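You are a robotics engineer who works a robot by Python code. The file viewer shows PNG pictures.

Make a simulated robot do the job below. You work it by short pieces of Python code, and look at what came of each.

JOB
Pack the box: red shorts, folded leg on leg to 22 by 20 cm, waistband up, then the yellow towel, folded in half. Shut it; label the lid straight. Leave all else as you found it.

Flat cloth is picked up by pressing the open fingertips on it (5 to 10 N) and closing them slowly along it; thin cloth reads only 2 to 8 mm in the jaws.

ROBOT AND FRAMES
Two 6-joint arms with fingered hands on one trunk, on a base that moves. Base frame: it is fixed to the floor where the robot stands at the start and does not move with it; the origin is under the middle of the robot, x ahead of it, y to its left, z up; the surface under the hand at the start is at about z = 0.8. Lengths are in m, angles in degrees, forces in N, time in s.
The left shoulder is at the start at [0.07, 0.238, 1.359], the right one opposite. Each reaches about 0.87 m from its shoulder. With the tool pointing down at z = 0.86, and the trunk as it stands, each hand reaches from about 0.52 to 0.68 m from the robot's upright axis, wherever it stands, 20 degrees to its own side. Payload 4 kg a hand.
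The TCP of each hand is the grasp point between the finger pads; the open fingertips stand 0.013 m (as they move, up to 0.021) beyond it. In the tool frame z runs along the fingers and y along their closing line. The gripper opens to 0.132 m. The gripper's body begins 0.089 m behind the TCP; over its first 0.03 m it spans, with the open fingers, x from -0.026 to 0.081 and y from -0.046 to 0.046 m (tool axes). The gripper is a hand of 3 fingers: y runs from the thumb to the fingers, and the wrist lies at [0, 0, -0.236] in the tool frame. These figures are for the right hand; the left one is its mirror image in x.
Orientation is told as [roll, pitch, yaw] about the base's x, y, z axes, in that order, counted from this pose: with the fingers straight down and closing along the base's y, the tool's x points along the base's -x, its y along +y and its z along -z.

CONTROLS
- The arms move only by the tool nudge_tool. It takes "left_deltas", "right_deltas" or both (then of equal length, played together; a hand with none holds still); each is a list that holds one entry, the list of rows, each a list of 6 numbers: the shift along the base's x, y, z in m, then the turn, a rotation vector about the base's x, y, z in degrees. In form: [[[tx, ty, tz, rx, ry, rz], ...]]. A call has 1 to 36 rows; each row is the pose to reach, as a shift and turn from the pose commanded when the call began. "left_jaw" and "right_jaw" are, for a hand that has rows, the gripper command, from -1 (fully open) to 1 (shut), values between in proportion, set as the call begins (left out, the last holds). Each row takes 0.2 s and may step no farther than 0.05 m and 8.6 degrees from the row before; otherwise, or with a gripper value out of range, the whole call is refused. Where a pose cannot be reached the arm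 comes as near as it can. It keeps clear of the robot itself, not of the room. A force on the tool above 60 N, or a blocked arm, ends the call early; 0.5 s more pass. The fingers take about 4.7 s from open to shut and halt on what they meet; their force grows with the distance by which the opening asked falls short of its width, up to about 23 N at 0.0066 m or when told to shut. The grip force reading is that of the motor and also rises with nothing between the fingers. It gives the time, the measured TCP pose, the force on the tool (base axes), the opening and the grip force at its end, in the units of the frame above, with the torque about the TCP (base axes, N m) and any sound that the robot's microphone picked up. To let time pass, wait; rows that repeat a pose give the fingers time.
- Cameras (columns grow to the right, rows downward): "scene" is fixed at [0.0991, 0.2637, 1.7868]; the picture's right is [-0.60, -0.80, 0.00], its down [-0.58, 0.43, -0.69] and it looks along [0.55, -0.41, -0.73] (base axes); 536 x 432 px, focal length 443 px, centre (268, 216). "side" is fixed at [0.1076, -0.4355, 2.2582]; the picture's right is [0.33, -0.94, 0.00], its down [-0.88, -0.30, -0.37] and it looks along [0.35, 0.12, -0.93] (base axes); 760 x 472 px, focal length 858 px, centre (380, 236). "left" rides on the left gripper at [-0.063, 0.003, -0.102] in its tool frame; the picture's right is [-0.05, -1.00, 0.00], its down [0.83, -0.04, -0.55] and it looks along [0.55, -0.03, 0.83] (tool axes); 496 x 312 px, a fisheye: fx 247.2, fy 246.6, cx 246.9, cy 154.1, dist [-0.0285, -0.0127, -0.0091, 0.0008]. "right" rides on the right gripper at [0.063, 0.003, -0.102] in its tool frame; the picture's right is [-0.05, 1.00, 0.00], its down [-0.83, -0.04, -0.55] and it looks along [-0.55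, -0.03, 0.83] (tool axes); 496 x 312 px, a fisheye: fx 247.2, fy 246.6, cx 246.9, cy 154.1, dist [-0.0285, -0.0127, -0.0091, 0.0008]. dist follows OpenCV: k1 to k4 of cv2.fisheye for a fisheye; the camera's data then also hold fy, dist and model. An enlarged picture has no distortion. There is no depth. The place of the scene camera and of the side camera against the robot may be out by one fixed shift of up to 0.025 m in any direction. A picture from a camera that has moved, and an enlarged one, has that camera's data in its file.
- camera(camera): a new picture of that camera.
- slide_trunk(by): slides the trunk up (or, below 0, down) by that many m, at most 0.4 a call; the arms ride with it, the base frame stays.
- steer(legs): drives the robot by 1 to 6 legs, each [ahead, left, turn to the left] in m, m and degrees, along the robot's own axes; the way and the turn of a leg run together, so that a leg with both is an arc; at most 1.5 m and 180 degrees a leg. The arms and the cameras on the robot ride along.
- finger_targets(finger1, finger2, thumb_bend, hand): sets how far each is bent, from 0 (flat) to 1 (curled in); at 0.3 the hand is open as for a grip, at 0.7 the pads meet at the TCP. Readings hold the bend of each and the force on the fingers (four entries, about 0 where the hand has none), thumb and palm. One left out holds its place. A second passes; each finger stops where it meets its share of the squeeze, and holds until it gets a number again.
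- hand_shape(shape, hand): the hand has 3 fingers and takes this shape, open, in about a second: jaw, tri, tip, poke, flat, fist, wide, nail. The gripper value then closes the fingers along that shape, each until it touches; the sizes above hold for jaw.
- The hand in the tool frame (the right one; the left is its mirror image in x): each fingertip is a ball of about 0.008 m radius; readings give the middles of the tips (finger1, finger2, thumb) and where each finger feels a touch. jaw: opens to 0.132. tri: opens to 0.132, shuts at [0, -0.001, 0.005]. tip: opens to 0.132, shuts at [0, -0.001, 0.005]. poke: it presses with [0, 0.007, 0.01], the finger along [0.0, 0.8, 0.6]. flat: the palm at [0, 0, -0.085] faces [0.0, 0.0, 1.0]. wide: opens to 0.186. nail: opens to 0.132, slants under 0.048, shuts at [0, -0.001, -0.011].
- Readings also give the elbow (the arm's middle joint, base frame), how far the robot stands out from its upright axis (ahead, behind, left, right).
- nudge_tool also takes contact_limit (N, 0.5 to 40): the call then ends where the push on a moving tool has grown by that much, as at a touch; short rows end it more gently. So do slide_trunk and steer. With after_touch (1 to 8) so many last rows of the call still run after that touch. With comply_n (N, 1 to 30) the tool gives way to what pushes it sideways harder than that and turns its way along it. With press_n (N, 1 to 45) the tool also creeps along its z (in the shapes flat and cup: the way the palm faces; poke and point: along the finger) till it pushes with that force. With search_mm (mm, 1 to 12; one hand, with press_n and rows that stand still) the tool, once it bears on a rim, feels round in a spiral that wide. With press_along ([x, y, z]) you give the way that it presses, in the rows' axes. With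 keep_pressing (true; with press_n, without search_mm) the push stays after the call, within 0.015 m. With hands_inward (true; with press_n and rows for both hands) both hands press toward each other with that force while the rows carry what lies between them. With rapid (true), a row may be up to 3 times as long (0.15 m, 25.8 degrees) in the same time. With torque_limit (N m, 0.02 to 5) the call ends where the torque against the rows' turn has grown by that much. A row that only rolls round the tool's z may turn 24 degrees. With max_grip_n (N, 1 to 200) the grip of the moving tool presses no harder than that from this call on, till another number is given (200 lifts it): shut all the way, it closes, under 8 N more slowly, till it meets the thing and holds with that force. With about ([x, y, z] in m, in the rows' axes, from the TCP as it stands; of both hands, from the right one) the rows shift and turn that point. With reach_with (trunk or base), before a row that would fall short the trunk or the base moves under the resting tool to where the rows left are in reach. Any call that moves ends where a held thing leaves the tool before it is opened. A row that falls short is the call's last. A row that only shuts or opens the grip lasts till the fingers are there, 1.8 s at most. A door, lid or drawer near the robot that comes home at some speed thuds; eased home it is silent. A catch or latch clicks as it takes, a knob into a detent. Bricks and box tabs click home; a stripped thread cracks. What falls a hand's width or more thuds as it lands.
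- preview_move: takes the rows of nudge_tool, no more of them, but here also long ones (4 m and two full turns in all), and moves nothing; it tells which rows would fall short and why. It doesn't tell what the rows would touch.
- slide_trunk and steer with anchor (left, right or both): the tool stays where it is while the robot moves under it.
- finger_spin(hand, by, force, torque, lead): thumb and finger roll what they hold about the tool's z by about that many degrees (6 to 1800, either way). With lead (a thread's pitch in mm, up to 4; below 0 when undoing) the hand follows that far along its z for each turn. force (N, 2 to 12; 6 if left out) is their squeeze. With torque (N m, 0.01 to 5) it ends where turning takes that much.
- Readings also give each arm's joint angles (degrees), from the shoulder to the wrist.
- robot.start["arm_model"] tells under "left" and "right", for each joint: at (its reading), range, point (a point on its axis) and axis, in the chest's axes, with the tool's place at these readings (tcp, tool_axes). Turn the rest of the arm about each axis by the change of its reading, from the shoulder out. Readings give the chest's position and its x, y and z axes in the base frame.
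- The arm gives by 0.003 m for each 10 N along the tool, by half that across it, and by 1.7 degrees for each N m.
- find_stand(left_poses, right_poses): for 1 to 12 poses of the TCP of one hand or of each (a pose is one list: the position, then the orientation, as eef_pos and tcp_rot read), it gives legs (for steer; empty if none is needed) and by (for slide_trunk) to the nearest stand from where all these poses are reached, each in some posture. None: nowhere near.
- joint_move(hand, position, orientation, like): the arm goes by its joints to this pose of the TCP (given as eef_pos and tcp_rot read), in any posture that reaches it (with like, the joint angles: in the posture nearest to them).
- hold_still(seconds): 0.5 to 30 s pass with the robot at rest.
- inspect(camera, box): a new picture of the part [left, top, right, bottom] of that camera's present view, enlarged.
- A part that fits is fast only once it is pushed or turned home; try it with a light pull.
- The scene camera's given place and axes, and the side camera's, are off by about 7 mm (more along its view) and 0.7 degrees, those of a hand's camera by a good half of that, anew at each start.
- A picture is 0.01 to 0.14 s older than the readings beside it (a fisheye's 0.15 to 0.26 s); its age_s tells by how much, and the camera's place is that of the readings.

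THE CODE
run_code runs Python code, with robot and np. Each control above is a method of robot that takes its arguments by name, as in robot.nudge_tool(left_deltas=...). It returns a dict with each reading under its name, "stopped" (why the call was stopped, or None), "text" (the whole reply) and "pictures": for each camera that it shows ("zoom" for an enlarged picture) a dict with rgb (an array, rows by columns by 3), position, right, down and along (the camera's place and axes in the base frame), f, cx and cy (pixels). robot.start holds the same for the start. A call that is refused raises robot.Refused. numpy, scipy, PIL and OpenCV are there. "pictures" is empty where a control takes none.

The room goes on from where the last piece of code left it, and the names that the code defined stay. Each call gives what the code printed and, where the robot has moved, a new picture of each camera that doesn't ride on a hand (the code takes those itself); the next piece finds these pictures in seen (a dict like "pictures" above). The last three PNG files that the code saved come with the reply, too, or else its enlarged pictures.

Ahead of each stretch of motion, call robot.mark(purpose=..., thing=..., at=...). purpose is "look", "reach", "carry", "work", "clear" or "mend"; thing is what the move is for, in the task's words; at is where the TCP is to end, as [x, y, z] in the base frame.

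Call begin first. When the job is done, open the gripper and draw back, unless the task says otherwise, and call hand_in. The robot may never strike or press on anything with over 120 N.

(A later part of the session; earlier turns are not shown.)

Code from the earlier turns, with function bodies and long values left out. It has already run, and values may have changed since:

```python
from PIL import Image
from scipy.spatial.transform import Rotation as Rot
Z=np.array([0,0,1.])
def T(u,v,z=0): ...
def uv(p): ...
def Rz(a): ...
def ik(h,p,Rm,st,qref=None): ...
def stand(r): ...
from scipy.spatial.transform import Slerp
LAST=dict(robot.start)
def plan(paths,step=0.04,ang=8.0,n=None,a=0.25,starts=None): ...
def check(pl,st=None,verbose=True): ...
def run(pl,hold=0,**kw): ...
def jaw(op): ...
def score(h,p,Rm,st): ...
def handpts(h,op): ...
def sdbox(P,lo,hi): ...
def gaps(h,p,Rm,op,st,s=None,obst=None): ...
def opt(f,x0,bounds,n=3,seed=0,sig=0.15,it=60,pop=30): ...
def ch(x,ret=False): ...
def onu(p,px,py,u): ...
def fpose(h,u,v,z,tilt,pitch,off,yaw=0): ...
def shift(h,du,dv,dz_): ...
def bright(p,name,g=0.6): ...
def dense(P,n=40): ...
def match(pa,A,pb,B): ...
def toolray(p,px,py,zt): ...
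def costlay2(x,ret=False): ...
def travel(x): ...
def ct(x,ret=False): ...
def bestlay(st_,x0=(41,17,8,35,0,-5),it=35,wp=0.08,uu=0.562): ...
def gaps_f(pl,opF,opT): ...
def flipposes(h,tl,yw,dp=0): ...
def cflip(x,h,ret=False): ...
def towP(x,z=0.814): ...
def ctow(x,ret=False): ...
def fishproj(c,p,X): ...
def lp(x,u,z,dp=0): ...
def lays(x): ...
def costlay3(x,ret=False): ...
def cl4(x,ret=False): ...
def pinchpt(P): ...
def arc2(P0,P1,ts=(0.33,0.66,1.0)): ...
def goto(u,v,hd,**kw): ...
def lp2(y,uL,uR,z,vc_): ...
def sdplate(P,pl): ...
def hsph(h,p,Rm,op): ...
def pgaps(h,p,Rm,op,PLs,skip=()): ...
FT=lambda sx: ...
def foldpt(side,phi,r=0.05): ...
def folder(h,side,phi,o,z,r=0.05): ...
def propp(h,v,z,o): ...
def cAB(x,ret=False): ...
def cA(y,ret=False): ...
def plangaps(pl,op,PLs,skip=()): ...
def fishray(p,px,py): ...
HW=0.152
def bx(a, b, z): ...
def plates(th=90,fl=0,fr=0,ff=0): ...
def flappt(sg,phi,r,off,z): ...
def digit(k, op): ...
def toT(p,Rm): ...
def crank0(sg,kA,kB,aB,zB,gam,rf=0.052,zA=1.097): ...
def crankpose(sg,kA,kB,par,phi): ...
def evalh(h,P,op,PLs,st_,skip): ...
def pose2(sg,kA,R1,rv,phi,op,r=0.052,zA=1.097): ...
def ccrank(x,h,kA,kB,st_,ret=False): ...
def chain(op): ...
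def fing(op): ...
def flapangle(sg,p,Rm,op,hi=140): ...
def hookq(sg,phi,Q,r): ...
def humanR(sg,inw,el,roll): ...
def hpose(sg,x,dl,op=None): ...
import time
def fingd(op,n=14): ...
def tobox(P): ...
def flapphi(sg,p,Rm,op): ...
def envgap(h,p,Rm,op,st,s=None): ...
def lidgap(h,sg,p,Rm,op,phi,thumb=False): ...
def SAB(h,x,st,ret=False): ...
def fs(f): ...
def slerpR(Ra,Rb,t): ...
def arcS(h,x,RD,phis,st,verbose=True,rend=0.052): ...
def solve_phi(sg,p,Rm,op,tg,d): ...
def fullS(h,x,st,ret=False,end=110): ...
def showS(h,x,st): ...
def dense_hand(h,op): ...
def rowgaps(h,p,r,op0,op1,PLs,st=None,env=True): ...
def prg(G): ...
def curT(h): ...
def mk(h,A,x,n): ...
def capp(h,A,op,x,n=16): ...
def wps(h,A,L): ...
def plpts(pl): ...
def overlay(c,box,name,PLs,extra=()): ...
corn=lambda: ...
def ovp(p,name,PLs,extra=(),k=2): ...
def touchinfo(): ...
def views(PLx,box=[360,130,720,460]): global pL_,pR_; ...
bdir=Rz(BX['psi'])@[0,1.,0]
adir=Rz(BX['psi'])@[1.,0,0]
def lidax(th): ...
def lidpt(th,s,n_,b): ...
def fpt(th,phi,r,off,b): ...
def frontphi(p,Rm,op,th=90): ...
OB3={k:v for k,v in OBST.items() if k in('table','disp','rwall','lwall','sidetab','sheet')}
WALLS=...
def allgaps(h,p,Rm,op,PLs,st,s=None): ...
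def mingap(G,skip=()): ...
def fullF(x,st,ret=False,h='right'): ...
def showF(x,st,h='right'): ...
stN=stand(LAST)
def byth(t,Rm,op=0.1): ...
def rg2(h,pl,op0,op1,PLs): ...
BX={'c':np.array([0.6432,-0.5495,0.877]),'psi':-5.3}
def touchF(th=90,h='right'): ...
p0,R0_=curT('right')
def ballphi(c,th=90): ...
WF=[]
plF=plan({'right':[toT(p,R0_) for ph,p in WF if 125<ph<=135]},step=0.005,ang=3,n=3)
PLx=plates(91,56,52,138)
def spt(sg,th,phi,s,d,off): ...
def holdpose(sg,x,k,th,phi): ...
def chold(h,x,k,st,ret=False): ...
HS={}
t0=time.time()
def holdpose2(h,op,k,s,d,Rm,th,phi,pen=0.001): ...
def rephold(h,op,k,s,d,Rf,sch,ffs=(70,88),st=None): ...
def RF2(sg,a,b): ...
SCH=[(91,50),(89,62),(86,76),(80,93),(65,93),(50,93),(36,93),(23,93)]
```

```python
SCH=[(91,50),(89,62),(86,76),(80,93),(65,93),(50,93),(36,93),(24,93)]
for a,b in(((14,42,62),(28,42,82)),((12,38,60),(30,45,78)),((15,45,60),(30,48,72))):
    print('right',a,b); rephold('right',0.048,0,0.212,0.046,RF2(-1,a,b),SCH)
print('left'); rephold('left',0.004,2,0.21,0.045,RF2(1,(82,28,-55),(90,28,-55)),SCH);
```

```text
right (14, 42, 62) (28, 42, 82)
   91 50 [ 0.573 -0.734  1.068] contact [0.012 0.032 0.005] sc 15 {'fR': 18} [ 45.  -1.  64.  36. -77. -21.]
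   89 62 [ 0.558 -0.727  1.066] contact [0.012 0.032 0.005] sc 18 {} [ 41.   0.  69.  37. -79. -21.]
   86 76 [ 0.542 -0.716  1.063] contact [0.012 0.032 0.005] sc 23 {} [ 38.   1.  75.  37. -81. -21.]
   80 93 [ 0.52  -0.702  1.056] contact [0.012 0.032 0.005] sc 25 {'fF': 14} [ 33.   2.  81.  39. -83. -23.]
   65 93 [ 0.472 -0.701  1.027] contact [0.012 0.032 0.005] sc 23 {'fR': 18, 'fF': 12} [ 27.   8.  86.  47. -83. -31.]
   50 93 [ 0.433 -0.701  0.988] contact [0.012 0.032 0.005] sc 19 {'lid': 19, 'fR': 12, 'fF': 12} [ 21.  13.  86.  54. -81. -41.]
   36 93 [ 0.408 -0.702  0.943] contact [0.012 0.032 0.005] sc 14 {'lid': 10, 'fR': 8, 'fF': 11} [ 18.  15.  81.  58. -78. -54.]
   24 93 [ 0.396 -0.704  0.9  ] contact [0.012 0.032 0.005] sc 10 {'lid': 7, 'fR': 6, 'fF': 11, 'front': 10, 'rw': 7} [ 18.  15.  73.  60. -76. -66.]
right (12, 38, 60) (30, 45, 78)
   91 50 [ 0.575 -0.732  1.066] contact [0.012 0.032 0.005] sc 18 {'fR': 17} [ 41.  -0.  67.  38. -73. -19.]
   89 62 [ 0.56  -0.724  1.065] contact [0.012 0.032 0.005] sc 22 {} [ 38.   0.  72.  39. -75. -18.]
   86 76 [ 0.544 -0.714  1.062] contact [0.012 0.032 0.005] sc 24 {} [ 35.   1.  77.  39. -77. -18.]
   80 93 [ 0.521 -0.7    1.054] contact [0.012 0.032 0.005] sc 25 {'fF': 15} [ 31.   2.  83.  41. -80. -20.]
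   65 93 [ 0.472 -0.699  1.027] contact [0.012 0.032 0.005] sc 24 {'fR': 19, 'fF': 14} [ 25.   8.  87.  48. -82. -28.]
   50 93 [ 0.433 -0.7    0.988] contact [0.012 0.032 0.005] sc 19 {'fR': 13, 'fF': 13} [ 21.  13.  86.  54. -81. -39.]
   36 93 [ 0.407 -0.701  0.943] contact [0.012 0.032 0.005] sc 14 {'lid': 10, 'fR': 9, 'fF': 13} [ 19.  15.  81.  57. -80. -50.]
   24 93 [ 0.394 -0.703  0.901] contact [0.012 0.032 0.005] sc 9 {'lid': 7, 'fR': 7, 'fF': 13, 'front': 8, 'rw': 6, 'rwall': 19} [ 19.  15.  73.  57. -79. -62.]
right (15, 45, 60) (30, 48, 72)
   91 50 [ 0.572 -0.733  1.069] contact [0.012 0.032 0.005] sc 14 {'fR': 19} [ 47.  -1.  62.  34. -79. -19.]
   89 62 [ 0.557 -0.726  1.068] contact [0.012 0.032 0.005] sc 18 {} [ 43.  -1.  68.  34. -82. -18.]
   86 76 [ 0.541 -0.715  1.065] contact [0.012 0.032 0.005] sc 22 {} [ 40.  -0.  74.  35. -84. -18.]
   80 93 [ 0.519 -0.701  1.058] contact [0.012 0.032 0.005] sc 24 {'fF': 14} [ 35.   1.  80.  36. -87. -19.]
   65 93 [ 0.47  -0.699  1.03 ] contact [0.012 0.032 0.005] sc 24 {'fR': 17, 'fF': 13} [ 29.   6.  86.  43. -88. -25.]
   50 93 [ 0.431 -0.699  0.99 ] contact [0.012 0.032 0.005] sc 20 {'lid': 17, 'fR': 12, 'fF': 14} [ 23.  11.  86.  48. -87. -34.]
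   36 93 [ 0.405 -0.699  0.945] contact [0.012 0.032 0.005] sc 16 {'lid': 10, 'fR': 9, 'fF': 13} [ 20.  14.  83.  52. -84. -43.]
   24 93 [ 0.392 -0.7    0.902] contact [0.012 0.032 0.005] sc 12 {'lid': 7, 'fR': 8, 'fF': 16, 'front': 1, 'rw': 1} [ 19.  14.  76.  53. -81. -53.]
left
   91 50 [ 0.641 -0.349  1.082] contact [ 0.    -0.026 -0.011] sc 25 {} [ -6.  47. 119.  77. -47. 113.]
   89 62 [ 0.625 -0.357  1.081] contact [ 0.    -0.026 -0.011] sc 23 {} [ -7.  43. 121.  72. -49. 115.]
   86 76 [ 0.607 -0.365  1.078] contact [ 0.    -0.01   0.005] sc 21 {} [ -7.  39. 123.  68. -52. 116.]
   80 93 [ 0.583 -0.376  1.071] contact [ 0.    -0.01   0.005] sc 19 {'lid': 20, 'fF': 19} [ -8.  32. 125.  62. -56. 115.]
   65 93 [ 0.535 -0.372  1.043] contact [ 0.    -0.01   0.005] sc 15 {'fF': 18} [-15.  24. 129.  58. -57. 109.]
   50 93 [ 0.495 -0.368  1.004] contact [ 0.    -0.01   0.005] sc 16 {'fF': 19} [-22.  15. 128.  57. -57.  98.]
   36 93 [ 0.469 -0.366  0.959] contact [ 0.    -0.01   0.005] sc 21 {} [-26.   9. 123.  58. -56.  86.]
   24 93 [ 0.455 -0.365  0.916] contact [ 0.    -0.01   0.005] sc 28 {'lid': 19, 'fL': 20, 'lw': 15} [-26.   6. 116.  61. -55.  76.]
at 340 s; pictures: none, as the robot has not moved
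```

```python
opR,opL=0.036,0.004; RFr=RF2(-1,(13,38,60),(28,35,78)); RFl=RF2(1,(82,28,-55),(90,28,-55))
SCH=[(91,52),(89,63),(86,77),(80,93),(65,93),(50,93),(36,93),(24,93)]
print('right'); HR=rephold('right',opR,0,0.212,0.046,RFr,SCH); print('left'); HL=rephold('left',opL,2,0.21,0.045,RFl,SCH)
PRE={'right':(HR[0][0]-bdir*0.008,HR[0][1]),'left':(HL[0][0]+bdir*0.004,HL[0][1])}
pf={int(ph):p for ph,p in WF}
WR=[(pf[115],R0_),(pf[90]+Z*0.004,R0_),(pf[70]+Z*0.016-adir*0.004,R0_),(np.array([0.535,-0.665,1.118]),slerpR(R0_,PRE['right'][1],0.3)),(np.array([0.525,-0.725,1.085]),slerpR(R0_,PRE['right'][1],0.8)),(PRE['right'][0]-adir*0.018-bdir*0.005,PRE['right'][1]),PRE['right']]
pL0,RL0=curT('left'); WL=[(pL0+np.array([-0.004,-0.003,0]),slerpR(RL0,PRE['left'][1],0.5)),PRE['left']]
plH=plan({'right':[toT(*w) for w in WR],'left':[toT(*w) for w in WL]},step=0.024,ang=7,n=20); check(plH)
for ff in(70,88): rg2('right',plH,0.096,opR,plates(91,56,52,ff))
rg2('left',plH,0.11,opL,plates(91,56,52,75))
```

```text
right
   91 52 [ 0.576 -0.747  1.07 ] contact [ 0.    -0.026  0.005] sc 9 {'rwall': 19} [ 45.   1.  62.  41. -73. -21.]
   89 63 [ 0.563 -0.727  1.069] contact [0.012 0.026 0.005] sc 19 {} [ 40.   0.  70.  40. -75. -19.]
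   86 77 [ 0.547 -0.715  1.066] contact [0.012 0.026 0.005] sc 23 {} [ 36.   1.  76.  40. -77. -19.]
   80 93 [ 0.526 -0.702  1.058] contact [0.012 0.026 0.005] sc 25 {'fF': 16} [ 31.   2.  82.  43. -79. -21.]
   65 93 [ 0.478 -0.7    1.03 ] contact [0.012 0.026 0.005] sc 23 {'fR': 20, 'fF': 14} [ 25.   9.  86.  52. -78. -29.]
   50 93 [ 0.439 -0.7    0.99 ] contact [0.012 0.026 0.005] sc 18 {'fR': 15, 'fF': 14} [ 20.  14.  85.  60. -76. -41.]
   36 93 [ 0.413 -0.7    0.944] contact [0.012 0.026 0.005] sc 13 {'lid': 14, 'fR': 11, 'fF': 15} [ 17.  16.  79.  66. -74. -54.]
   24 93 [ 0.401 -0.701  0.901] contact [0.012 0.026 0.005] sc 8 {'lid': 11, 'fR': 10, 'fF': 15, 'front': 6, 'rw': 0, 'rwall': 17} [ 18.  16.  70.  69. -73. -68.]
left
   91 52 [ 0.64  -0.35   1.082] contact [ 0.    -0.026 -0.011] sc 25 {} [ -6.  46. 119.  76. -47. 114.]
   89 63 [ 0.624 -0.357  1.081] contact [ 0.    -0.01   0.005] sc 23 {} [ -7.  43. 121.  72. -50. 115.]
   86 77 [ 0.607 -0.366  1.078] contact [ 0.    -0.01   0.005] sc 21 {} [ -7.  38. 123.  67. -52. 116.]
   80 93 [ 0.583 -0.376  1.071] contact [ 0.    -0.01   0.005] sc 19 {'lid': 20, 'fF': 19} [ -8.  32. 125.  62. -56. 115.]
   65 93 [ 0.535 -0.372  1.043] contact [ 0.    -0.01   0.005] sc 15 {'fF': 18} [-15.  24. 129.  58. -57. 109.]
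   50 93 [ 0.495 -0.368  1.004] contact [ 0.    -0.01   0.005] sc 16 {'fF': 19} [-22.  15. 128.  57. -57.  98.]
   36 93 [ 0.469 -0.366  0.959] contact [ 0.    -0.01   0.005] sc 21 {} [-26.   9. 123.  58. -56.  86.]
   24 93 [ 0.455 -0.365  0.916] contact [ 0.    -0.01   0.005] sc 28 {'lid': 19, 'fL': 20, 'lw': 15} [-26.   6. 116.  61. -55.  76.]
 plan right rows 21 margin 15 maxdq 10 v range -0.78 -0.48 bad [] qend [ 46.   2.  60.  42. -72. -22.] elbow [ 0.17 -0.56  1.16]
 plan left rows 21 margin 11 maxdq 5 v range -0.15 0.18 bad [] qend [ -7.  48. 119.  77. -46. 114.] elbow [0.48 0.14 1.14]
lid:31 lid:35 fF:34 fF:27 fF:16 fF:1 fF:-9 fF:-9 fF:4 fF:18 fF:25 fF:29 fR:28 fR:23 fR:23 fR:10 fR:7 rwall:7 rwall:8 fR:3 fR:2
fF:19 fF:18 fF:13 fF:5 fF:-6 fF:-8 fF:7 fF:6 fF:2 fF:6 fF:11 fF:14 fF:26 fR:23 fR:23 fR:10 fR:7 rwall:7 rwall:8 fR:3 fR:2
fL:18 fL:20 fL:21 fL:23 fL:24 fL:25 fL:27 fL:28 fL:29 fL:29 fL:30 fL:29 fL:28 fL:25 fL:21 fL:17 fL:13 fL:11 fL:9 fL:7 fL:6
at 340 s; pictures: none, as the robot has not moved
```

```python
opR=0.052; RFr=RF2(-1,(11,39,60),(27,39,84))
print('right'); HR=rephold('right',opR,0,0.212,0.046,RFr,SCH)
PRE['right']=(HR[0][0]-bdir*0.008,HR[0][1])
WR=[(pf[115],R0_),(pf[90]+Z*0.005,R0_),(pf[70]+Z*0.022-adir*0.004,R0_),(np.array([0.535,-0.665,1.122]),slerpR(R0_,PRE['right'][1],0.3)),(np.array([0.527,-0.722,1.088]),slerpR(R0_,PRE['right'][1],0.8)),(PRE['right'][0]-adir*0.018-bdir*0.005,PRE['right'][1]),PRE['right']]
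plH=plan({'right':[toT(*w) for w in WR],'left':[toT(*w) for w in WL]},step=0.024,ang=7,n=20); check(plH)
for ff in(70,88): rg2('right',plH,0.096,opR,plates(91,56,52,ff))
```

```text
right
   91 52 [ 0.572 -0.729  1.065] contact [0.012 0.034 0.005] sc 21 {'fR': 18} [ 41.  -1.  69.  36. -74. -17.]
   89 63 [ 0.558 -0.722  1.064] contact [0.012 0.034 0.005] sc 23 {} [ 38.  -0.  74.  37. -76. -17.]
   86 77 [ 0.542 -0.712  1.061] contact [0.012 0.034 0.005] sc 23 {} [ 34.   0.  79.  38. -77. -17.]
   80 93 [ 0.52  -0.699  1.053] contact [0.012 0.034 0.005] sc 25 {'fF': 15} [ 30.   2.  84.  40. -79. -20.]
   65 93 [ 0.472 -0.699  1.025] contact [0.012 0.034 0.005] sc 27 {'fR': 20, 'fF': 13} [ 24.   8.  88.  49. -79. -29.]
   50 93 [ 0.433 -0.7    0.985] contact [0.012 0.034 0.005] sc 21 {'fR': 14, 'fF': 12} [ 19.  13.  87.  57. -77. -42.]
   36 93 [ 0.408 -0.702  0.94 ] contact [0.012 0.034 0.005] sc 15 {'lid': 12, 'fR': 9, 'fF': 12} [ 17.  16.  81.  62. -75. -56.]
   24 93 [ 0.396 -0.704  0.897] contact [0.012 0.034 0.005] sc 10 {'lid': 7, 'fR': 7, 'fF': 11, 'front': 11, 'rw': 8} [ 17.  16.  72.  64. -74. -70.]
 plan right rows 20 margin 15 maxdq 11 v range -0.76 -0.48 bad [] qend [ 42.  -0.  67.  37. -73. -18.] elbow [ 0.16 -0.55  1.14]
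 plan left rows 20 margin 11 maxdq 5 v range -0.15 0.18 bad [] qend [ -7.  48. 119.  77. -46. 114.] elbow [0.48 0.14 1.14]
lid:31 lid:35 fF:33 fF:25 fF:12 fF:-4 fF:-9 fF:-9 fF:0 fF:12 fF:17 fF:22 fR:25 fR:18 fR:13 fR:-4 fR:-1 fR:3 fR:5 fR:5
fF:19 fF:17 fF:12 fF:3 fF:-9 fF:-4 fF:13 fF:12 fF:10 fF:10 fF:10 fF:11 fF:21 fR:18 fR:13 fR:-4 fR:-1 fR:3 fR:5 fR:5
at 340 s; pictures: none, as the robot has not moved
```

```python
WR=[(pf[115],R0_),(pf[90]+Z*0.005,R0_),(pf[70]+Z*0.024-adir*0.004,R0_),(np.array([0.53,-0.668,1.122]),slerpR(R0_,PRE['right'][1],0.3)),(np.array([0.52,-0.73,1.086]),slerpR(R0_,PRE['right'][1],0.8)),(PRE['right'][0]-adir*0.022-bdir*0.010,PRE['right'][1]),PRE['right']]
plH=plan({'right':[toT(*w) for w in WR],'left':[toT(*w) for w in WL]},step=0.024,ang=7,n=20); ok=check(plH)
rg2('right',plH,0.096,opR,plates(91,56,52,75))
if ok:
    robot.mark(purpose='reach',thing='both side flaps, to hold them in while shutting the lid',at=T(*PRE['right'][0]).tolist())
    run(plH,right_jaw=jaw(opR),left_jaw=jaw(opL))
    PLx=plates(91,56,52,78)
    overlay('scene',[280,70,460,230],'b.png',PLx,corn()); overlay('side',[360,130,720,460],'a.png',PLx,corn()); pR_=robot.camera(camera='right')['pictures']['right']; ovp(pR_,'r.png',PLx,corn())
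    print(LAST['left_fingertips'],LAST['right_fingertips'])
```

```text
plan right rows 22 margin 15 maxdq 9 v range -0.76 -0.48 bad [] qend [ 42.  -0.  67.  37. -73. -18.] elbow [ 0.16 -0.55  1.14]
 plan left rows 22 margin 11 maxdq 4 v range -0.15 0.18 bad [] qend [ -7.  48. 119.  77. -46. 114.] elbow [0.48 0.14 1.14]
lid:31 fF:33 fF:30 fF:23 fF:11 fF:-2 fF:-9 fF:-1 fF:-2 fF:2 fF:13 fF:17 fF:23 fR:30 fR:25 fR:22 fR:7 fR:0 fR:3 fR:5 fR:5 fR:5
t=345.0 stopped=None base [ 0.1015 -0.1672  1.3611] hd -42.8
  right uvz [ 0.5714 -0.7385  1.0623] yaw,roll,pitch [-116.6    4.7  -50.6] F [-0.2 -0.1  0.4] open 0.0522 grip 0.0 ff [0.1, 0.1, 0.0, 0.0, 0.1, 0.1] q [41.6, -0.1, 0.0, 67.0, 37.4, -73.7, -17.8]
  left uvz [ 0.6408 -0.3458  1.0814] yaw,roll,pitch [-29.1 -61.7  -5.1] F [-0.2  1.1  0.5] open 0.0038 grip 0.1 ff [0.0, 0.1, 0.0, 0.0, 0.0, 0.0] q [-8.1, 49.5, 0.0, 119.8, 77.7, -44.8, 114.0]
   left joints allow a turn about the tool's z of: [280.0, -60.0] | right joints allow a turn about the tool's z of: [190.0, -150.0]
[[-0.0122, 0.0098, 0.0055], [0.0115, 0.0093, 0.0049], [-0.0004, -0.0108, 0.0033]] [[0.012, 0.034, 0.0048], [-0.012, 0.0336, 0.0049], [-0.0004, -0.0352, 0.0048]]
at 345 s; pictures: scene, side, b.png, a.png, r.png
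```

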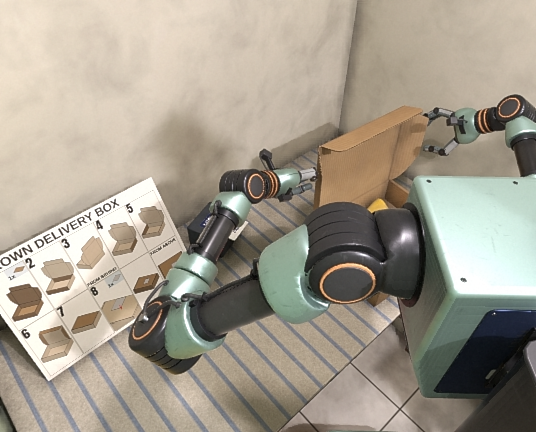

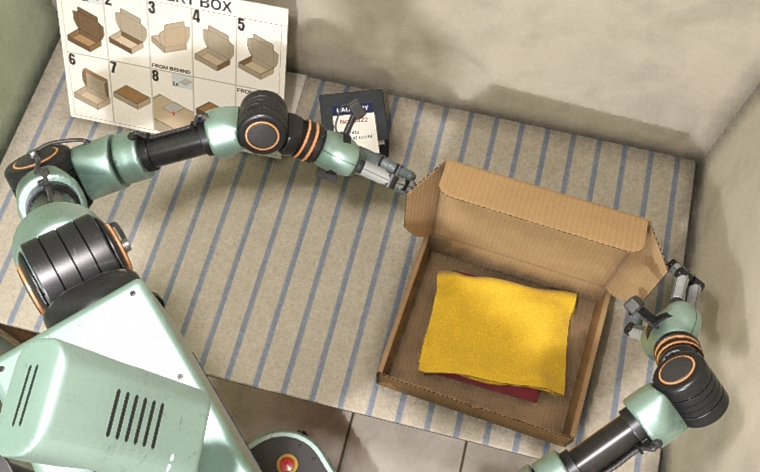

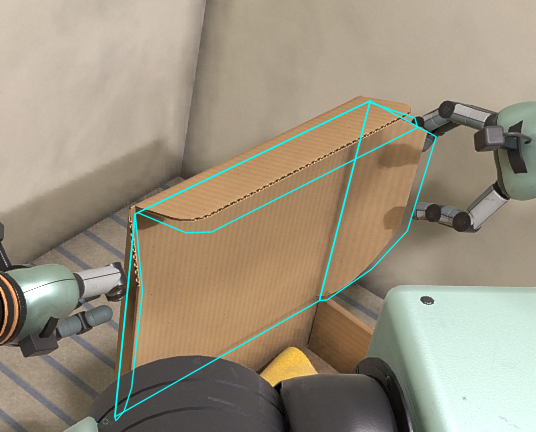

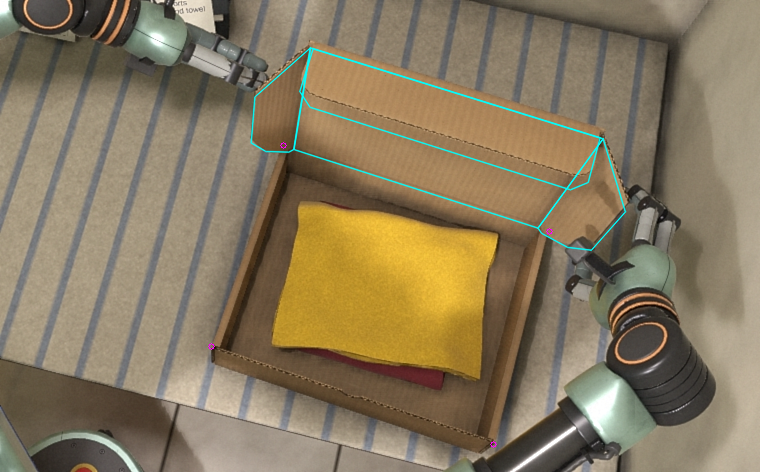

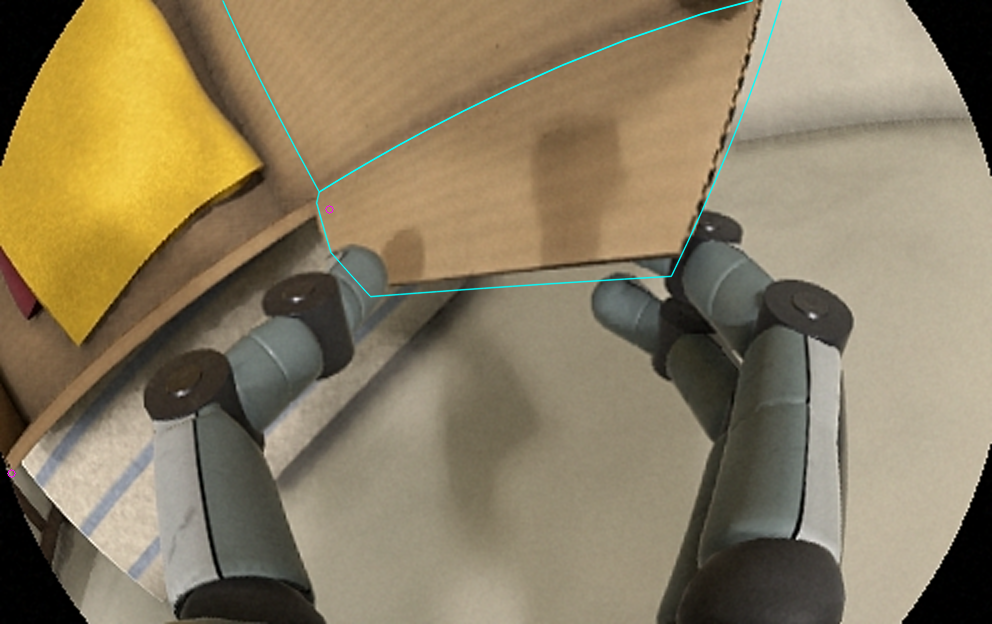

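```python
SCH=[(93,54,0),(92.5,65,0),(91,78,0),(87,93,0.001),(80,93,0.0025),(73,93,0.003),(62,93,0.003),(50,93,0.003),(37,93,0.003),(24,93,0.003)]
HP={'right':[],'left':[]}
for th,ph,ds in SCH:
    HP['right']+=rephold('right',opR,0,0.212-ds,0.046,RFr,[(th,ph)],(66,))
for th,ph,ds in SCH:
    HP['left']+=rephold('left',opL,2,0.21-ds,0.046,RFl,[(th,ph)],(66,))
plC=plan({h:[toT(*w) for w in HP[h][:6]] for h in HP},step=0.012,ang=3,n=12); ok=check(plC)
def touchS(th):
    e,n,vv=lidax(th)
    for h,sg in(('left',1),('right',-1)):
        p,Rm=curT(h); F=uv(LAST[h+'_force'])
        for k,t in enumerate(LAST[h+'_touch']):
            if t is not None:
                D=p+Rm@np.array(t)-BX['c']; x=sg*(D@vv)-HW; y=D@n
                print(h,k,np.round(t,4),'s %.4f d %.4f ang %.1f'%(D@e,np.hypot(x,y),np.degrees(np.arctan2(y,x))),'F(e,n,b)',np.round([F@e,F@n,F@vv],1))
if ok:
    robot.mark(purpose='work',thing='lower the lid with its side flaps held in',at=T(*HP['right'][-1][0]).tolist())
    run(plC,contact_limit=14); touchS(73)
    PLx=plates(73,93,93,68)
    overlay('scene',[280,70,460,230],'b.png',PLx,corn()); overlay('side',[360,130,720,460],'a.png',PLx,corn()); pR_=robot.camera(camera='right')['pictures']['right']; ovp(pR_,'r.png',PLx,corn())
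```

```text
93 54 [ 0.578 -0.729  1.066] contact [0.012 0.034 0.005] sc 21 {'fR': 18} [ 41.  -1.  68.  36. -73. -17.]
   92.5 65 [ 0.57  -0.722  1.066] contact [0.012 0.034 0.005] sc 22 {'fR': 20} [ 39.  -1.  72.  36. -75. -16.]
   91 78 [ 0.56  -0.711  1.065] contact [0.012 0.034 0.005] sc 21 {} [ 36.  -2.  76.  35. -76. -15.]
   87 93 [ 0.545 -0.699  1.061] contact [0.012 0.034 0.005] sc 22 {} [ 33.  -1.  81.  36. -78. -16.]
   80 93 [ 0.521 -0.699  1.051] contact [0.012 0.034 0.005] sc 25 {} [ 30.   2.  85.  40. -79. -20.]
   73 93 [ 0.498 -0.699  1.038] contact [0.012 0.034 0.005] sc 28 {'fF': 19} [ 27.   5.  87.  44. -79. -24.]
   62 93 [ 0.465 -0.699  1.015] contact [0.012 0.034 0.005] sc 26 {'fR': 17, 'fF': 16} [ 22.   9.  88.  50. -78. -32.]
   50 93 [ 0.435 -0.7    0.982] contact [0.012 0.034 0.005] sc 21 {'fR': 12, 'fF': 14} [ 19.  13.  86.  56. -77. -42.]
   37 93 [ 0.412 -0.702  0.941] contact [0.012 0.034 0.005] sc 15 {'lid': 12, 'fR': 9, 'fF': 12} [ 17.  15.  81.  61. -75. -55.]
   24 93 [ 0.399 -0.704  0.896] contact [0.012 0.034 0.005] sc 10 {'lid': 7, 'fR': 7, 'fF': 12, 'front': 12, 'rw': 8} [ 17.  15.  72.  64. -74. -70.]
   93 54 [ 0.645 -0.351  1.083] contact [ 0.    -0.026 -0.011] sc 25 {} [ -6.  47. 119.  77. -48. 113.]
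   92.5 65 [ 0.635 -0.359  1.083] contact [ 0.    -0.01   0.005] sc 24 {} [ -5.  43. 120.  73. -50. 115.]
   91 78 [ 0.624 -0.368  1.082] contact [ 0.    -0.01   0.005] sc 23 {} [ -5.  39. 121.  69. -53. 116.]
   87 93 [ 0.607 -0.378  1.078] contact [ 0.    -0.01   0.005] sc 21 {'lid': 20} [ -5.  34. 123.  64. -56. 116.]
   80 93 [ 0.583 -0.376  1.068] contact [ 0.    -0.01   0.005] sc 19 {} [ -8.  31. 125.  62. -56. 115.]
   73 93 [ 0.56  -0.374  1.056] contact [ 0.    -0.01   0.005] sc 17 {} [-12.  28. 127.  60. -56. 113.]
   62 93 [ 0.527 -0.371  1.033] contact [ 0.    -0.01   0.005] sc 15 {} [-17.  22. 129.  58. -57. 107.]
   50 93 [ 0.496 -0.368  1.001] contact [ 0.    -0.01   0.005] sc 17 {} [-22.  15. 127.  57. -57.  98.]
   37 93 [ 0.472 -0.366  0.96 ] contact [ 0.    -0.01   0.005] sc 21 {} [-25.  10. 123.  58. -56.  86.]
   24 93 [ 0.457 -0.365  0.914] contact [ 0.    -0.01   0.005] sc 29 {'lid': 19, 'fL': 20, 'lw': 13} [-26.   6. 115.  61. -54.  76.]
 plan right rows 14 margin 21 maxdq 4 v range -0.76 -0.52 bad [] qend [ 27.   5.  87.  44. -79. -24.] elbow [ 0.1  -0.52  1.09]
 plan left rows 14 margin 17 maxdq 3 v range -0.17 0.13 bad [] qend [-12.  28. 127.  60. -56. 113.] elbow [0.4  0.09 1.08]
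t=350.2 stopped=None base [ 0.1004 -0.1668  1.3611] hd -42.8
  right uvz [ 0.4977 -0.6992  1.0399] yaw,roll,pitch [-108.3    7.4  -51.1] F [-0.  -3.9  2.4] open 0.0519 grip 0.0 ff [4.2, 0.1, 0.1, 0.0, 0.0, 0.0] q [26.6, 4.4, 0.0, 87.1, 43.5, -79.2, -23.6]
  left uvz [ 0.5584 -0.3736  1.058 ] yaw,roll,pitch [-33.8 -62.1  -1.2] F [-0.   5.5  1.6] open 0.004 grip 0.0 ff [0.0, 0.0, 0.0, 0.0, 4.1, 0.1] q [-12.3, 29.5, 0.0, 127.8, 60.8, -55.3, 112.9]
   left joints allow a turn about the tool's z of: [280.0, -60.0] | right joints allow a turn about the tool's z of: [190.0, -140.0]
left 2 [-0.0057 -0.0128  0.0148] s 0.2077 d 0.0427 ang 95.9 F(e,n,b) [1.7 0.  5.5]
right 0 [0.0168 0.0328 0.0088] s 0.2081 d 0.0438 ang 88.5 F(e,n,b) [ 2.2 -1.  -3.9]
at 350 s; pictures: scene, side, b.png, a.png, r.png
```

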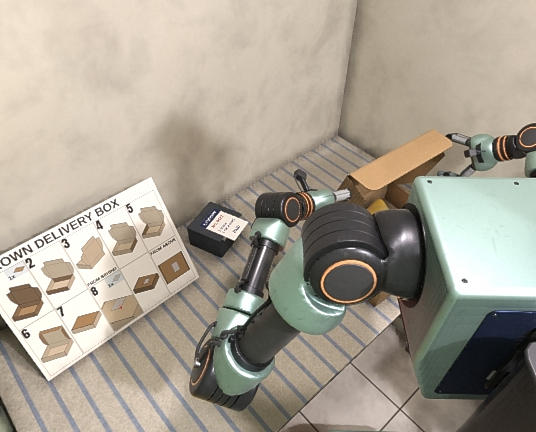

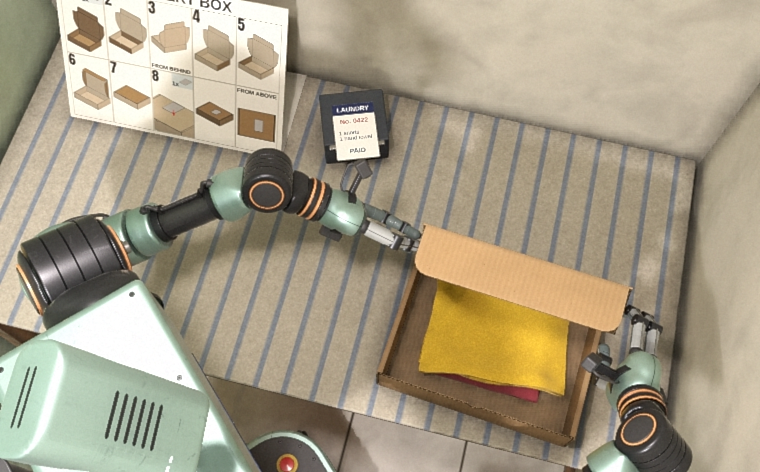

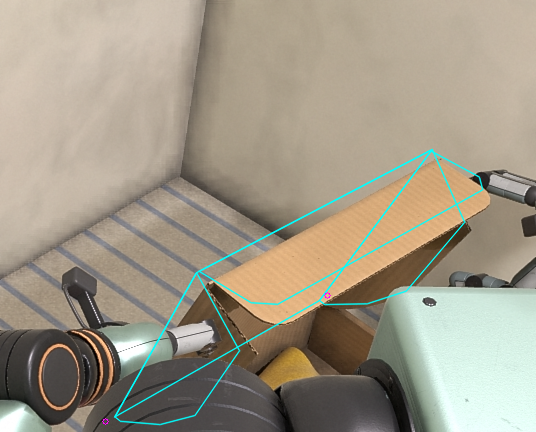

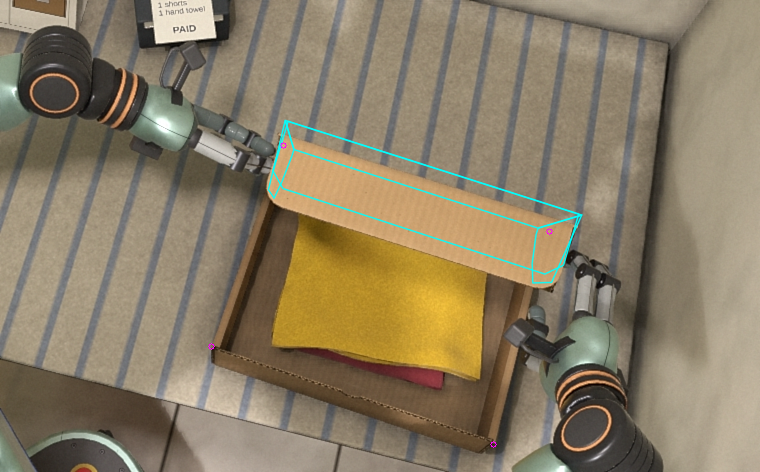

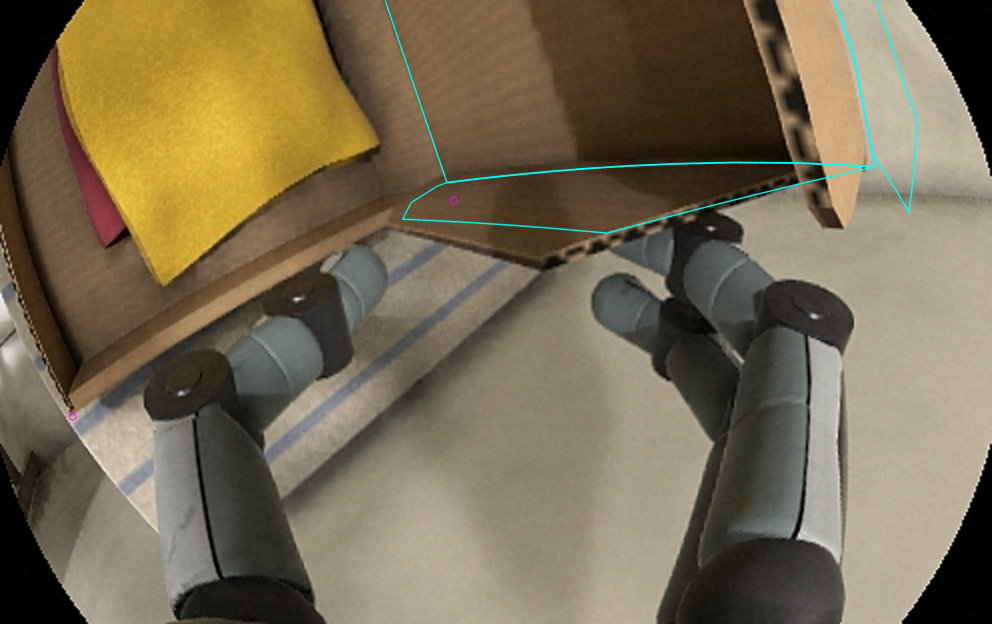

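```python
BX={'c':np.array([0.6398,-0.5485,0.877]),'psi':-5.4}; bdir=Rz(BX['psi'])@[0,1.,0]; adir=Rz(BX['psi'])@[1.,0,0]
touchS(72); PLx=plates(72,96,88,68)
overlay('side',[360,200,700,460],'a.png',PLx,corn())
z_=robot.inspect(camera='right',box=[130,50,310,170])['pictures']['zoom']; Image.fromarray(z_['rgb']).save('r.png')
pL_=robot.camera(camera='left')['pictures']['left']; ovp(pL_,'l.png',PLx,corn())
```

```text
left 2 [-0.0057 -0.0128  0.0148] s 0.2075 d 0.0362 ang 98.3 F(e,n,b) [1.7 0.  5.5]
right 0 [0.0168 0.0328 0.0088] s 0.2077 d 0.0367 ang 86.9 F(e,n,b) [ 2.2 -1.1 -3.9]
at 350 s; pictures: a.png, r.png, l.png
```

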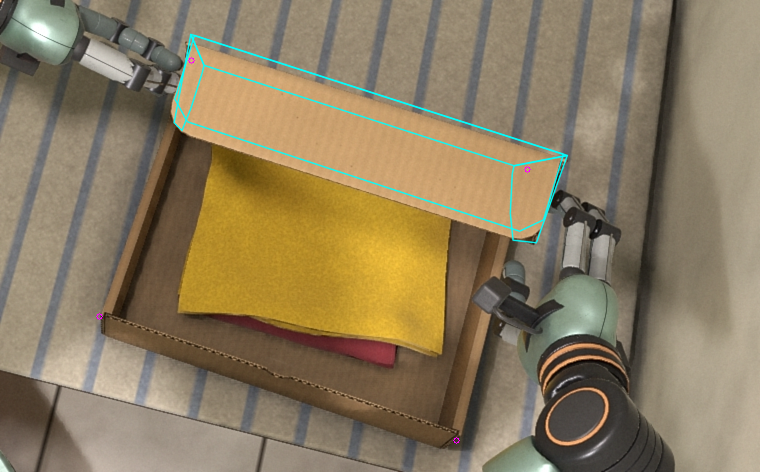

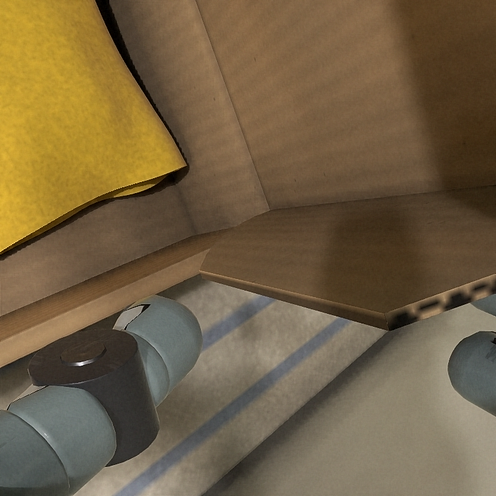

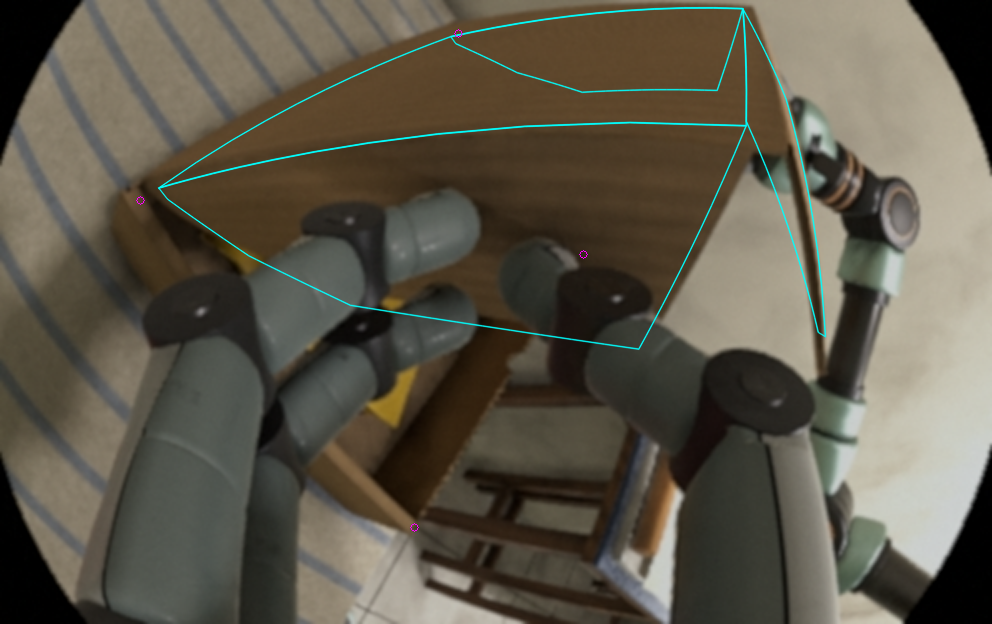

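```python
e,n,vv=lidax(72); HP2={}
def rowrep(h,p,Rm,op,PLs,skipkey=None):
    H,r=dense_hand(h,op); P=H@Rm.T+p; B=tobox(P); g={}
    for kk,v in PLs.items():
        dd=sdplate(P,v)-r
        if skipkey and kk in skipkey: dd=dd[H[:,2]<-0.03]
        g[kk]=dd.min()
    for kk,v in WALLS.items(): g[kk]=(sdbox(B,*v)-r).min()
    st=stand(LAST); sI=ik(h,*toT(p,Rm),st); g.update(gaps(h,*toT(p,Rm),op,st,sI,OB3))
    return '%s sc %.0f %s'%(p.round(3),score(h,*toT(p,Rm),st),{k_:round(v*1000) for k_,v in g.items() if v<0.016})
for h,k,op,Rf,db,key in(('right',0,opR,RFr,0.0035,'fR'),('left',2,opL,RFl,0.0,'fL')):
    p,Rm=curT(h); D=p+Rm@digit(k,op)-BX['c']; s_,n_,b_=D@e,D@n,D@vv; print(h,round(s_,4),round(n_,4),round(b_,4)); HP2[h]=[]
    for th in(68,62,50,37,29,23):
        Rn=Rf(th); pn=lidpt(th,s_-0.0005,n_,b_+db*min(1,(72-th)/5))-Rn@digit(k,op); HP2[h].append((pn,Rn)); print('   ',th,rowrep(h,pn,Rn,op,plates(th,96,94,68),(key,)))
```

```text
right 0.21 0.0381 -0.1596
    68 [ 0.486 -0.697  1.032] sc 29 {'fR': 9, 'fF': 15}
    62 [ 0.468 -0.697  1.019] sc 27 {'fR': 7, 'fF': 13}
    50 [ 0.437 -0.697  0.988] sc 22 {'lid': 15, 'fR': 5, 'fF': 12}
    37 [ 0.412 -0.699  0.948] sc 17 {'lid': 7, 'fR': 3, 'fF': 10}
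    29 [ 0.402 -0.7    0.921] sc 13 {'lid': 4, 'fR': 2, 'fF': 9, 'front': 14, 'rw': 9}
    23 [ 0.397 -0.701  0.9  ] sc 11 {'lid': 2, 'fR': 2, 'fF': 10, 'front': 11, 'rw': 7}
left 0.2089 0.0399 0.1586
    68 [ 0.546 -0.372  1.05 ] sc 16 {}
    62 [ 0.528 -0.371  1.037] sc 15 {}
    50 [ 0.497 -0.368  1.006] sc 16 {'fL': 15}
    37 [ 0.471 -0.366  0.965] sc 20 {'fL': 15}
    29 [ 0.46  -0.365  0.938] sc 24 {'fL': 15}
    23 [ 0.455 -0.364  0.916] sc 28 {'lid': 15, 'fL': 15, 'lw': 15}
at 350 s; pictures: none, as the robot has not moved
```

```python
def endgap(o,op,th=24):
    Rn=humanR(-1,*o); pn=lidpt(th,0.2095,0.0381,-0.156)-Rn@digit(0,op); H,r=dense_hand('right',op); P=H@Rn.T+pn; B=tobox(P); g=[]
    for kk,v in plates(th,96,94,68).items():
        dd=sdplate(P,v)-r; g.append(dd[H[:,2]<-0.03].min() if kk=='fR' else dd.min())
    g+=[(sdbox(B,*v)-r).min() for v in WALLS.values()]; g.append(min(gaps('right',*toT(pn,Rn),op,stN,None,OB3).values())-0.006)
    return min(g),score('right',*toT(pn,Rn),stN)
L=[]
for i_ in(18,22,26,30,33):
    for e_ in(15,22,28,34,40,50):
        for r_ in(60,70,80,90): L.append((*endgap((i_,e_,r_),opR),i_,e_,r_))
L.sort(key=lambda t:-t[0]); 
for l in L[:12]: print(np.round(l,4))
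```

```text
[ 0.0048  5.599  26.     22.     90.    ]
[ 0.0031 13.29   22.     22.     90.    ]
[ 0.0031  6.894  30.     40.     80.    ]
[ 0.0029  6.9101 26.     28.     90.    ]
[ 0.0029 10.6447 33.     50.     70.    ]
[ 0.0023  4.3477 30.     34.     80.    ]
[ 0.0023 13.5094 26.     40.     80.    ]
[ 0.0015  4.6463 26.     15.     90.    ]
[ 0.0014 14.3546 22.     28.     90.    ]
[ 0.0013 21.1736 18.     22.     90.    ]
[ 0.0009  8.6629 26.     34.     90.    ]
[ 0.0008 14.9456 30.     50.     70.    ]
at 350 s; pictures: none, as the robot has not moved
```

```python
Rnow=curT('right')[1]; Rend=humanR(-1,26,22,90); RFr2=lambda th: slerpR(Rnow,Rend,np.clip((72-th)/42,0,1))
for h,k,op,Rf,db,key in(('right',0,opR,RFr2,0.0035,'fR'),('left',2,opL,RFl,0.0,'fL')):
    p,Rm=curT(h); D=p+Rm@digit(k,op)-BX['c']; s_,n_,b_=D@e,D@n,D@vv; HP2[h]=[]
    for th in(68,62,52,42,33,26):
        Rn=Rf(th); pn=lidpt(th,s_-0.0005,n_,b_+db*min(1,(72-th)/5))-Rn@digit(k,op); HP2[h].append((pn,Rn)); print('   ',h,th,rowrep(h,pn,Rn,op,plates(th,96,94,68),(key,)))
plC=plan({h:[toT(*w) for w in HP2[h]] for h in HP2},step=0.012,ang=3,n=12); ok=check(plC)
```

```text
right 68 [ 0.486 -0.697  1.031] sc 29 {'fR': 9, 'fF': 15}
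    right 62 [ 0.47  -0.697  1.017] sc 27 {'fR': 7, 'fF': 14}
    right 52 [ 0.446 -0.698  0.99 ] sc 21 {'fR': 6, 'fF': 13}
    right 42 [ 0.428 -0.7    0.959] sc 14 {'fR': 5, 'fF': 12}
    right 33 [ 0.416 -0.702  0.929] sc 8 {'lid': 15, 'fR': 5, 'fF': 13, 'rw': 13}
    right 26 [ 0.409 -0.702  0.905] sc 5 {'lid': 12, 'fR': 5, 'fF': 13, 'rw': 5, 'rwall': 12}
    left 68 [ 0.546 -0.372  1.05 ] sc 16 {}
    left 62 [ 0.528 -0.371  1.037] sc 15 {}
    left 52 [ 0.502 -0.368  1.011] sc 16 {'fL': 16}
    left 42 [ 0.48  -0.367  0.981] sc 18 {'fL': 15}
    left 33 [ 0.465 -0.365  0.952] sc 22 {'fL': 15}
    left 26 [ 0.457 -0.365  0.927] sc 26 {'lid': 16, 'fL': 15}
 plan right rows 19 margin 28 maxdq 6 v range -0.78 -0.52 bad [] qend [ 18.  16.  61.  86. -69. -93.] elbow [ 0.02 -0.54  1.08]
 plan left rows 19 margin 15 maxdq 3 v range -0.16 0.09 bad [] qend [-27.   7. 118.  60. -55.  78.] elbow [0.25 0.07 1.06]
at 350 s; pictures: none, as the robot has not moved
```

```python
Rend=humanR(-1,24.5,22,91)
for h,k,op,Rf,db,key in(('right',0,opR,RFr2,0.0035,'fR'),('left',2,opL,RFl,0.0,'fL')):
    p,Rm=curT(h); D=p+Rm@digit(k,op)-BX['c']; s_,n_,b_=D@e,D@n,D@vv; HP2[h]=[]
    for th in(68,62,52,42,33,26):
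        Rn=Rf(th); pn=lidpt(th,s_-0.0005,n_,b_+db*min(1,(72-th)/5))-Rn@digit(k,op); HP2[h].append((pn,Rn))
    print(h,rowrep(h,pn,Rn,op,plates(th,96,94,68),(key,)))
plC=plan({h:[toT(*w) for w in HP2[h]] for h in HP2},step=0.013,ang=3,n=12); assert check(plC)
run(plC,contact_limit=9); touchS(26)
PLx=plates(26,95,95,68)
overlay('scene',[280,130,460,290],'b.png',PLx,corn()); overlay('side',[360,200,700,470],'a.png',PLx,corn()); pR_=robot.camera(camera='right')['pictures']['right']; ovp(pR_,'r.png',PLx,corn())
```

```text
right [ 0.409 -0.702  0.905] sc 8 {'lid': 11, 'fR': 4, 'fF': 11, 'rw': 6}
left [ 0.457 -0.365  0.927] sc 26 {'lid': 16, 'fL': 15}
 plan right rows 18 margin 28 maxdq 7 v range -0.77 -0.52 bad [] qend [ 17.  16.  63.  86. -67. -93.] elbow [ 0.01 -0.53  1.08]
 plan left rows 18 margin 15 maxdq 3 v range -0.16 0.09 bad [] qend [-27.   7. 118.  60. -55.  78.] elbow [0.25 0.07 1.06]
t=358.6 stopped=None base [ 0.0996 -0.1672  1.3611] hd -42.8
  right uvz [ 0.409  -0.7018  0.9042] yaw,roll,pitch [-81.1  17.5 -66.5] F [-0.1  0.1  0.5] open 0.0522 grip 0.0 ff [0.1, 0.0, 0.0, 0.0, 0.0, 0.0] q [16.2, 16.2, 0.0, 63.6, 85.3, -67.2, -92.3]
  left uvz [ 0.4572 -0.3655  0.926 ] yaw,roll,pitch [-45.6 -61.7   9.5] F [-0.3  1.   0.4] open 0.0042 grip 0.0 ff [0.0, 0.0, 0.0, 0.0, 0.1, 0.0] q [-26.7, 7.3, 0.0, 117.4, 61.1, -54.7, 77.9]
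   left joints allow a turn about the tool's z of: [250.0, -90.0] | right joints allow a turn about the tool's z of: [260.0, -80.0]
left 2 [-0.0057 -0.0128  0.0148] s 0.2049 d 0.0401 ang 99.4 F(e,n,b) [ 0.5 -0.2  1. ]
right 0 [0.0168 0.0328 0.0088] s 0.2069 d 0.0411 ang 93.0 F(e,n,b) [ 0.3 -0.4  0.1]
at 359 s; pictures: scene, side, b.png, a.png, r.png
```

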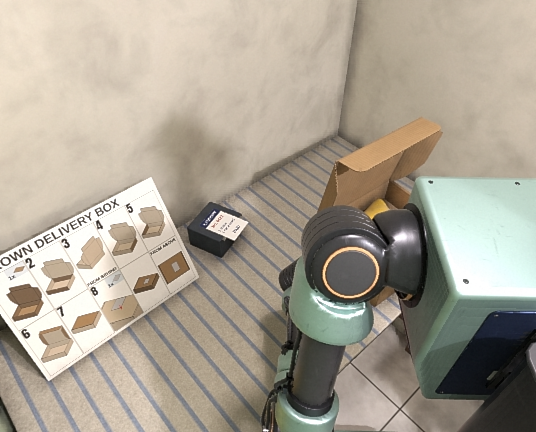

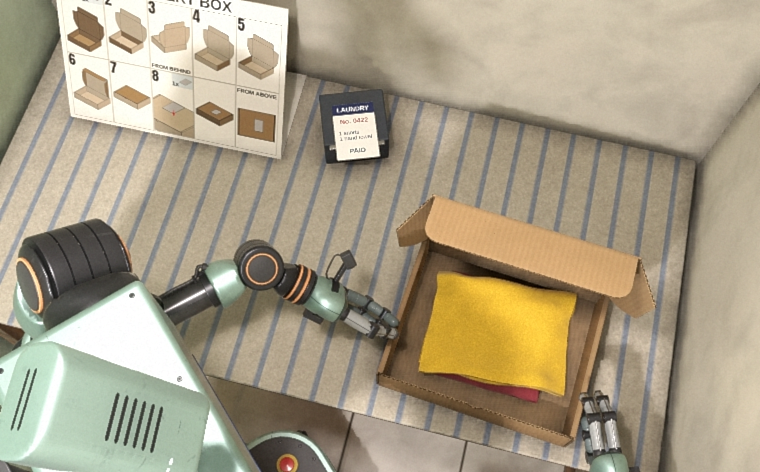

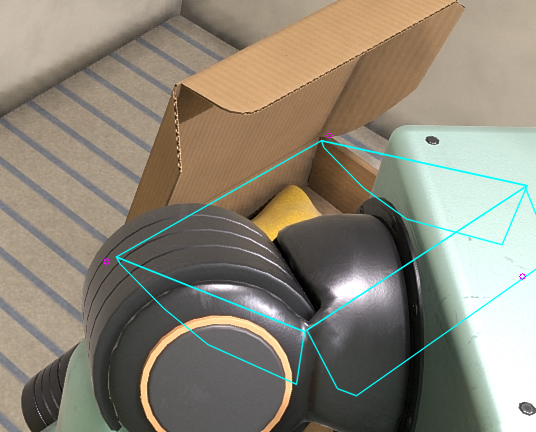

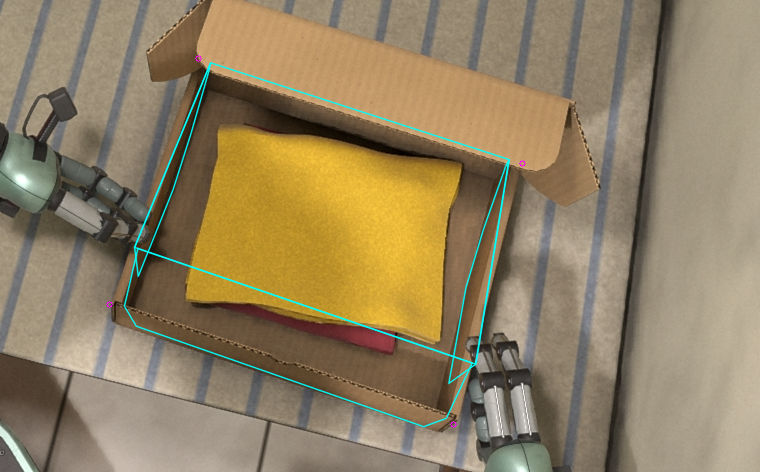

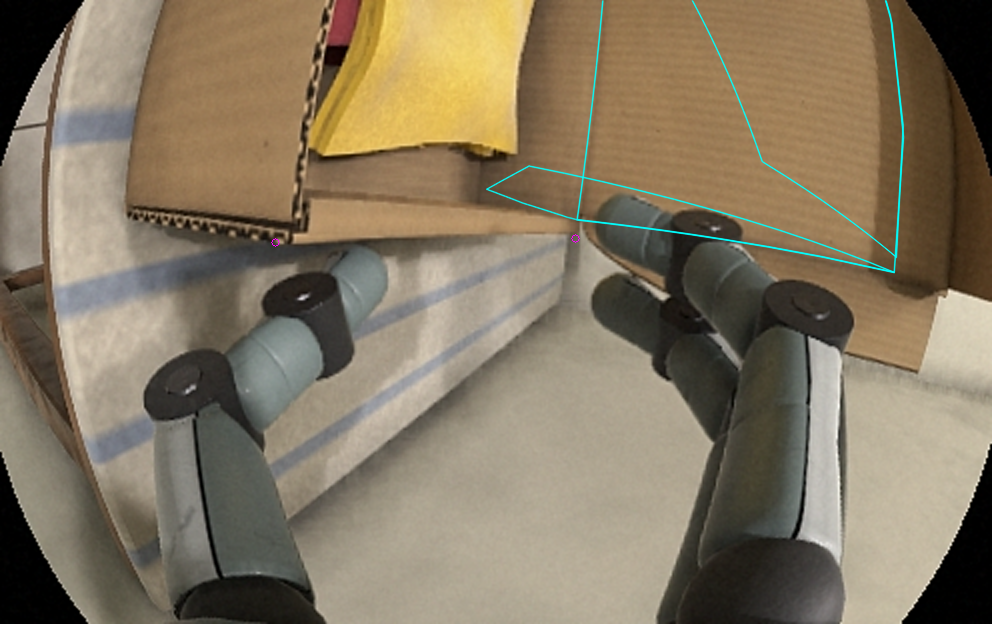

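```python
z_=robot.inspect(camera='right',box=[245,70,345,170])['pictures']['zoom']; Image.fromarray(z_['rgb']).save('r.png')
BX={'c':np.array([0.6425,-0.5495,0.877]),'psi':-5.4}
PLx=plates(80,56,52,68)
overlay('side',[370,180,680,460],'a.png',PLx,corn())
pL_=robot.camera(camera='left')['pictures']['left']; ovp(pL_,'l.png',PLx,corn())
```

```text
at 359 s; pictures: r.png, a.png, l.png
```

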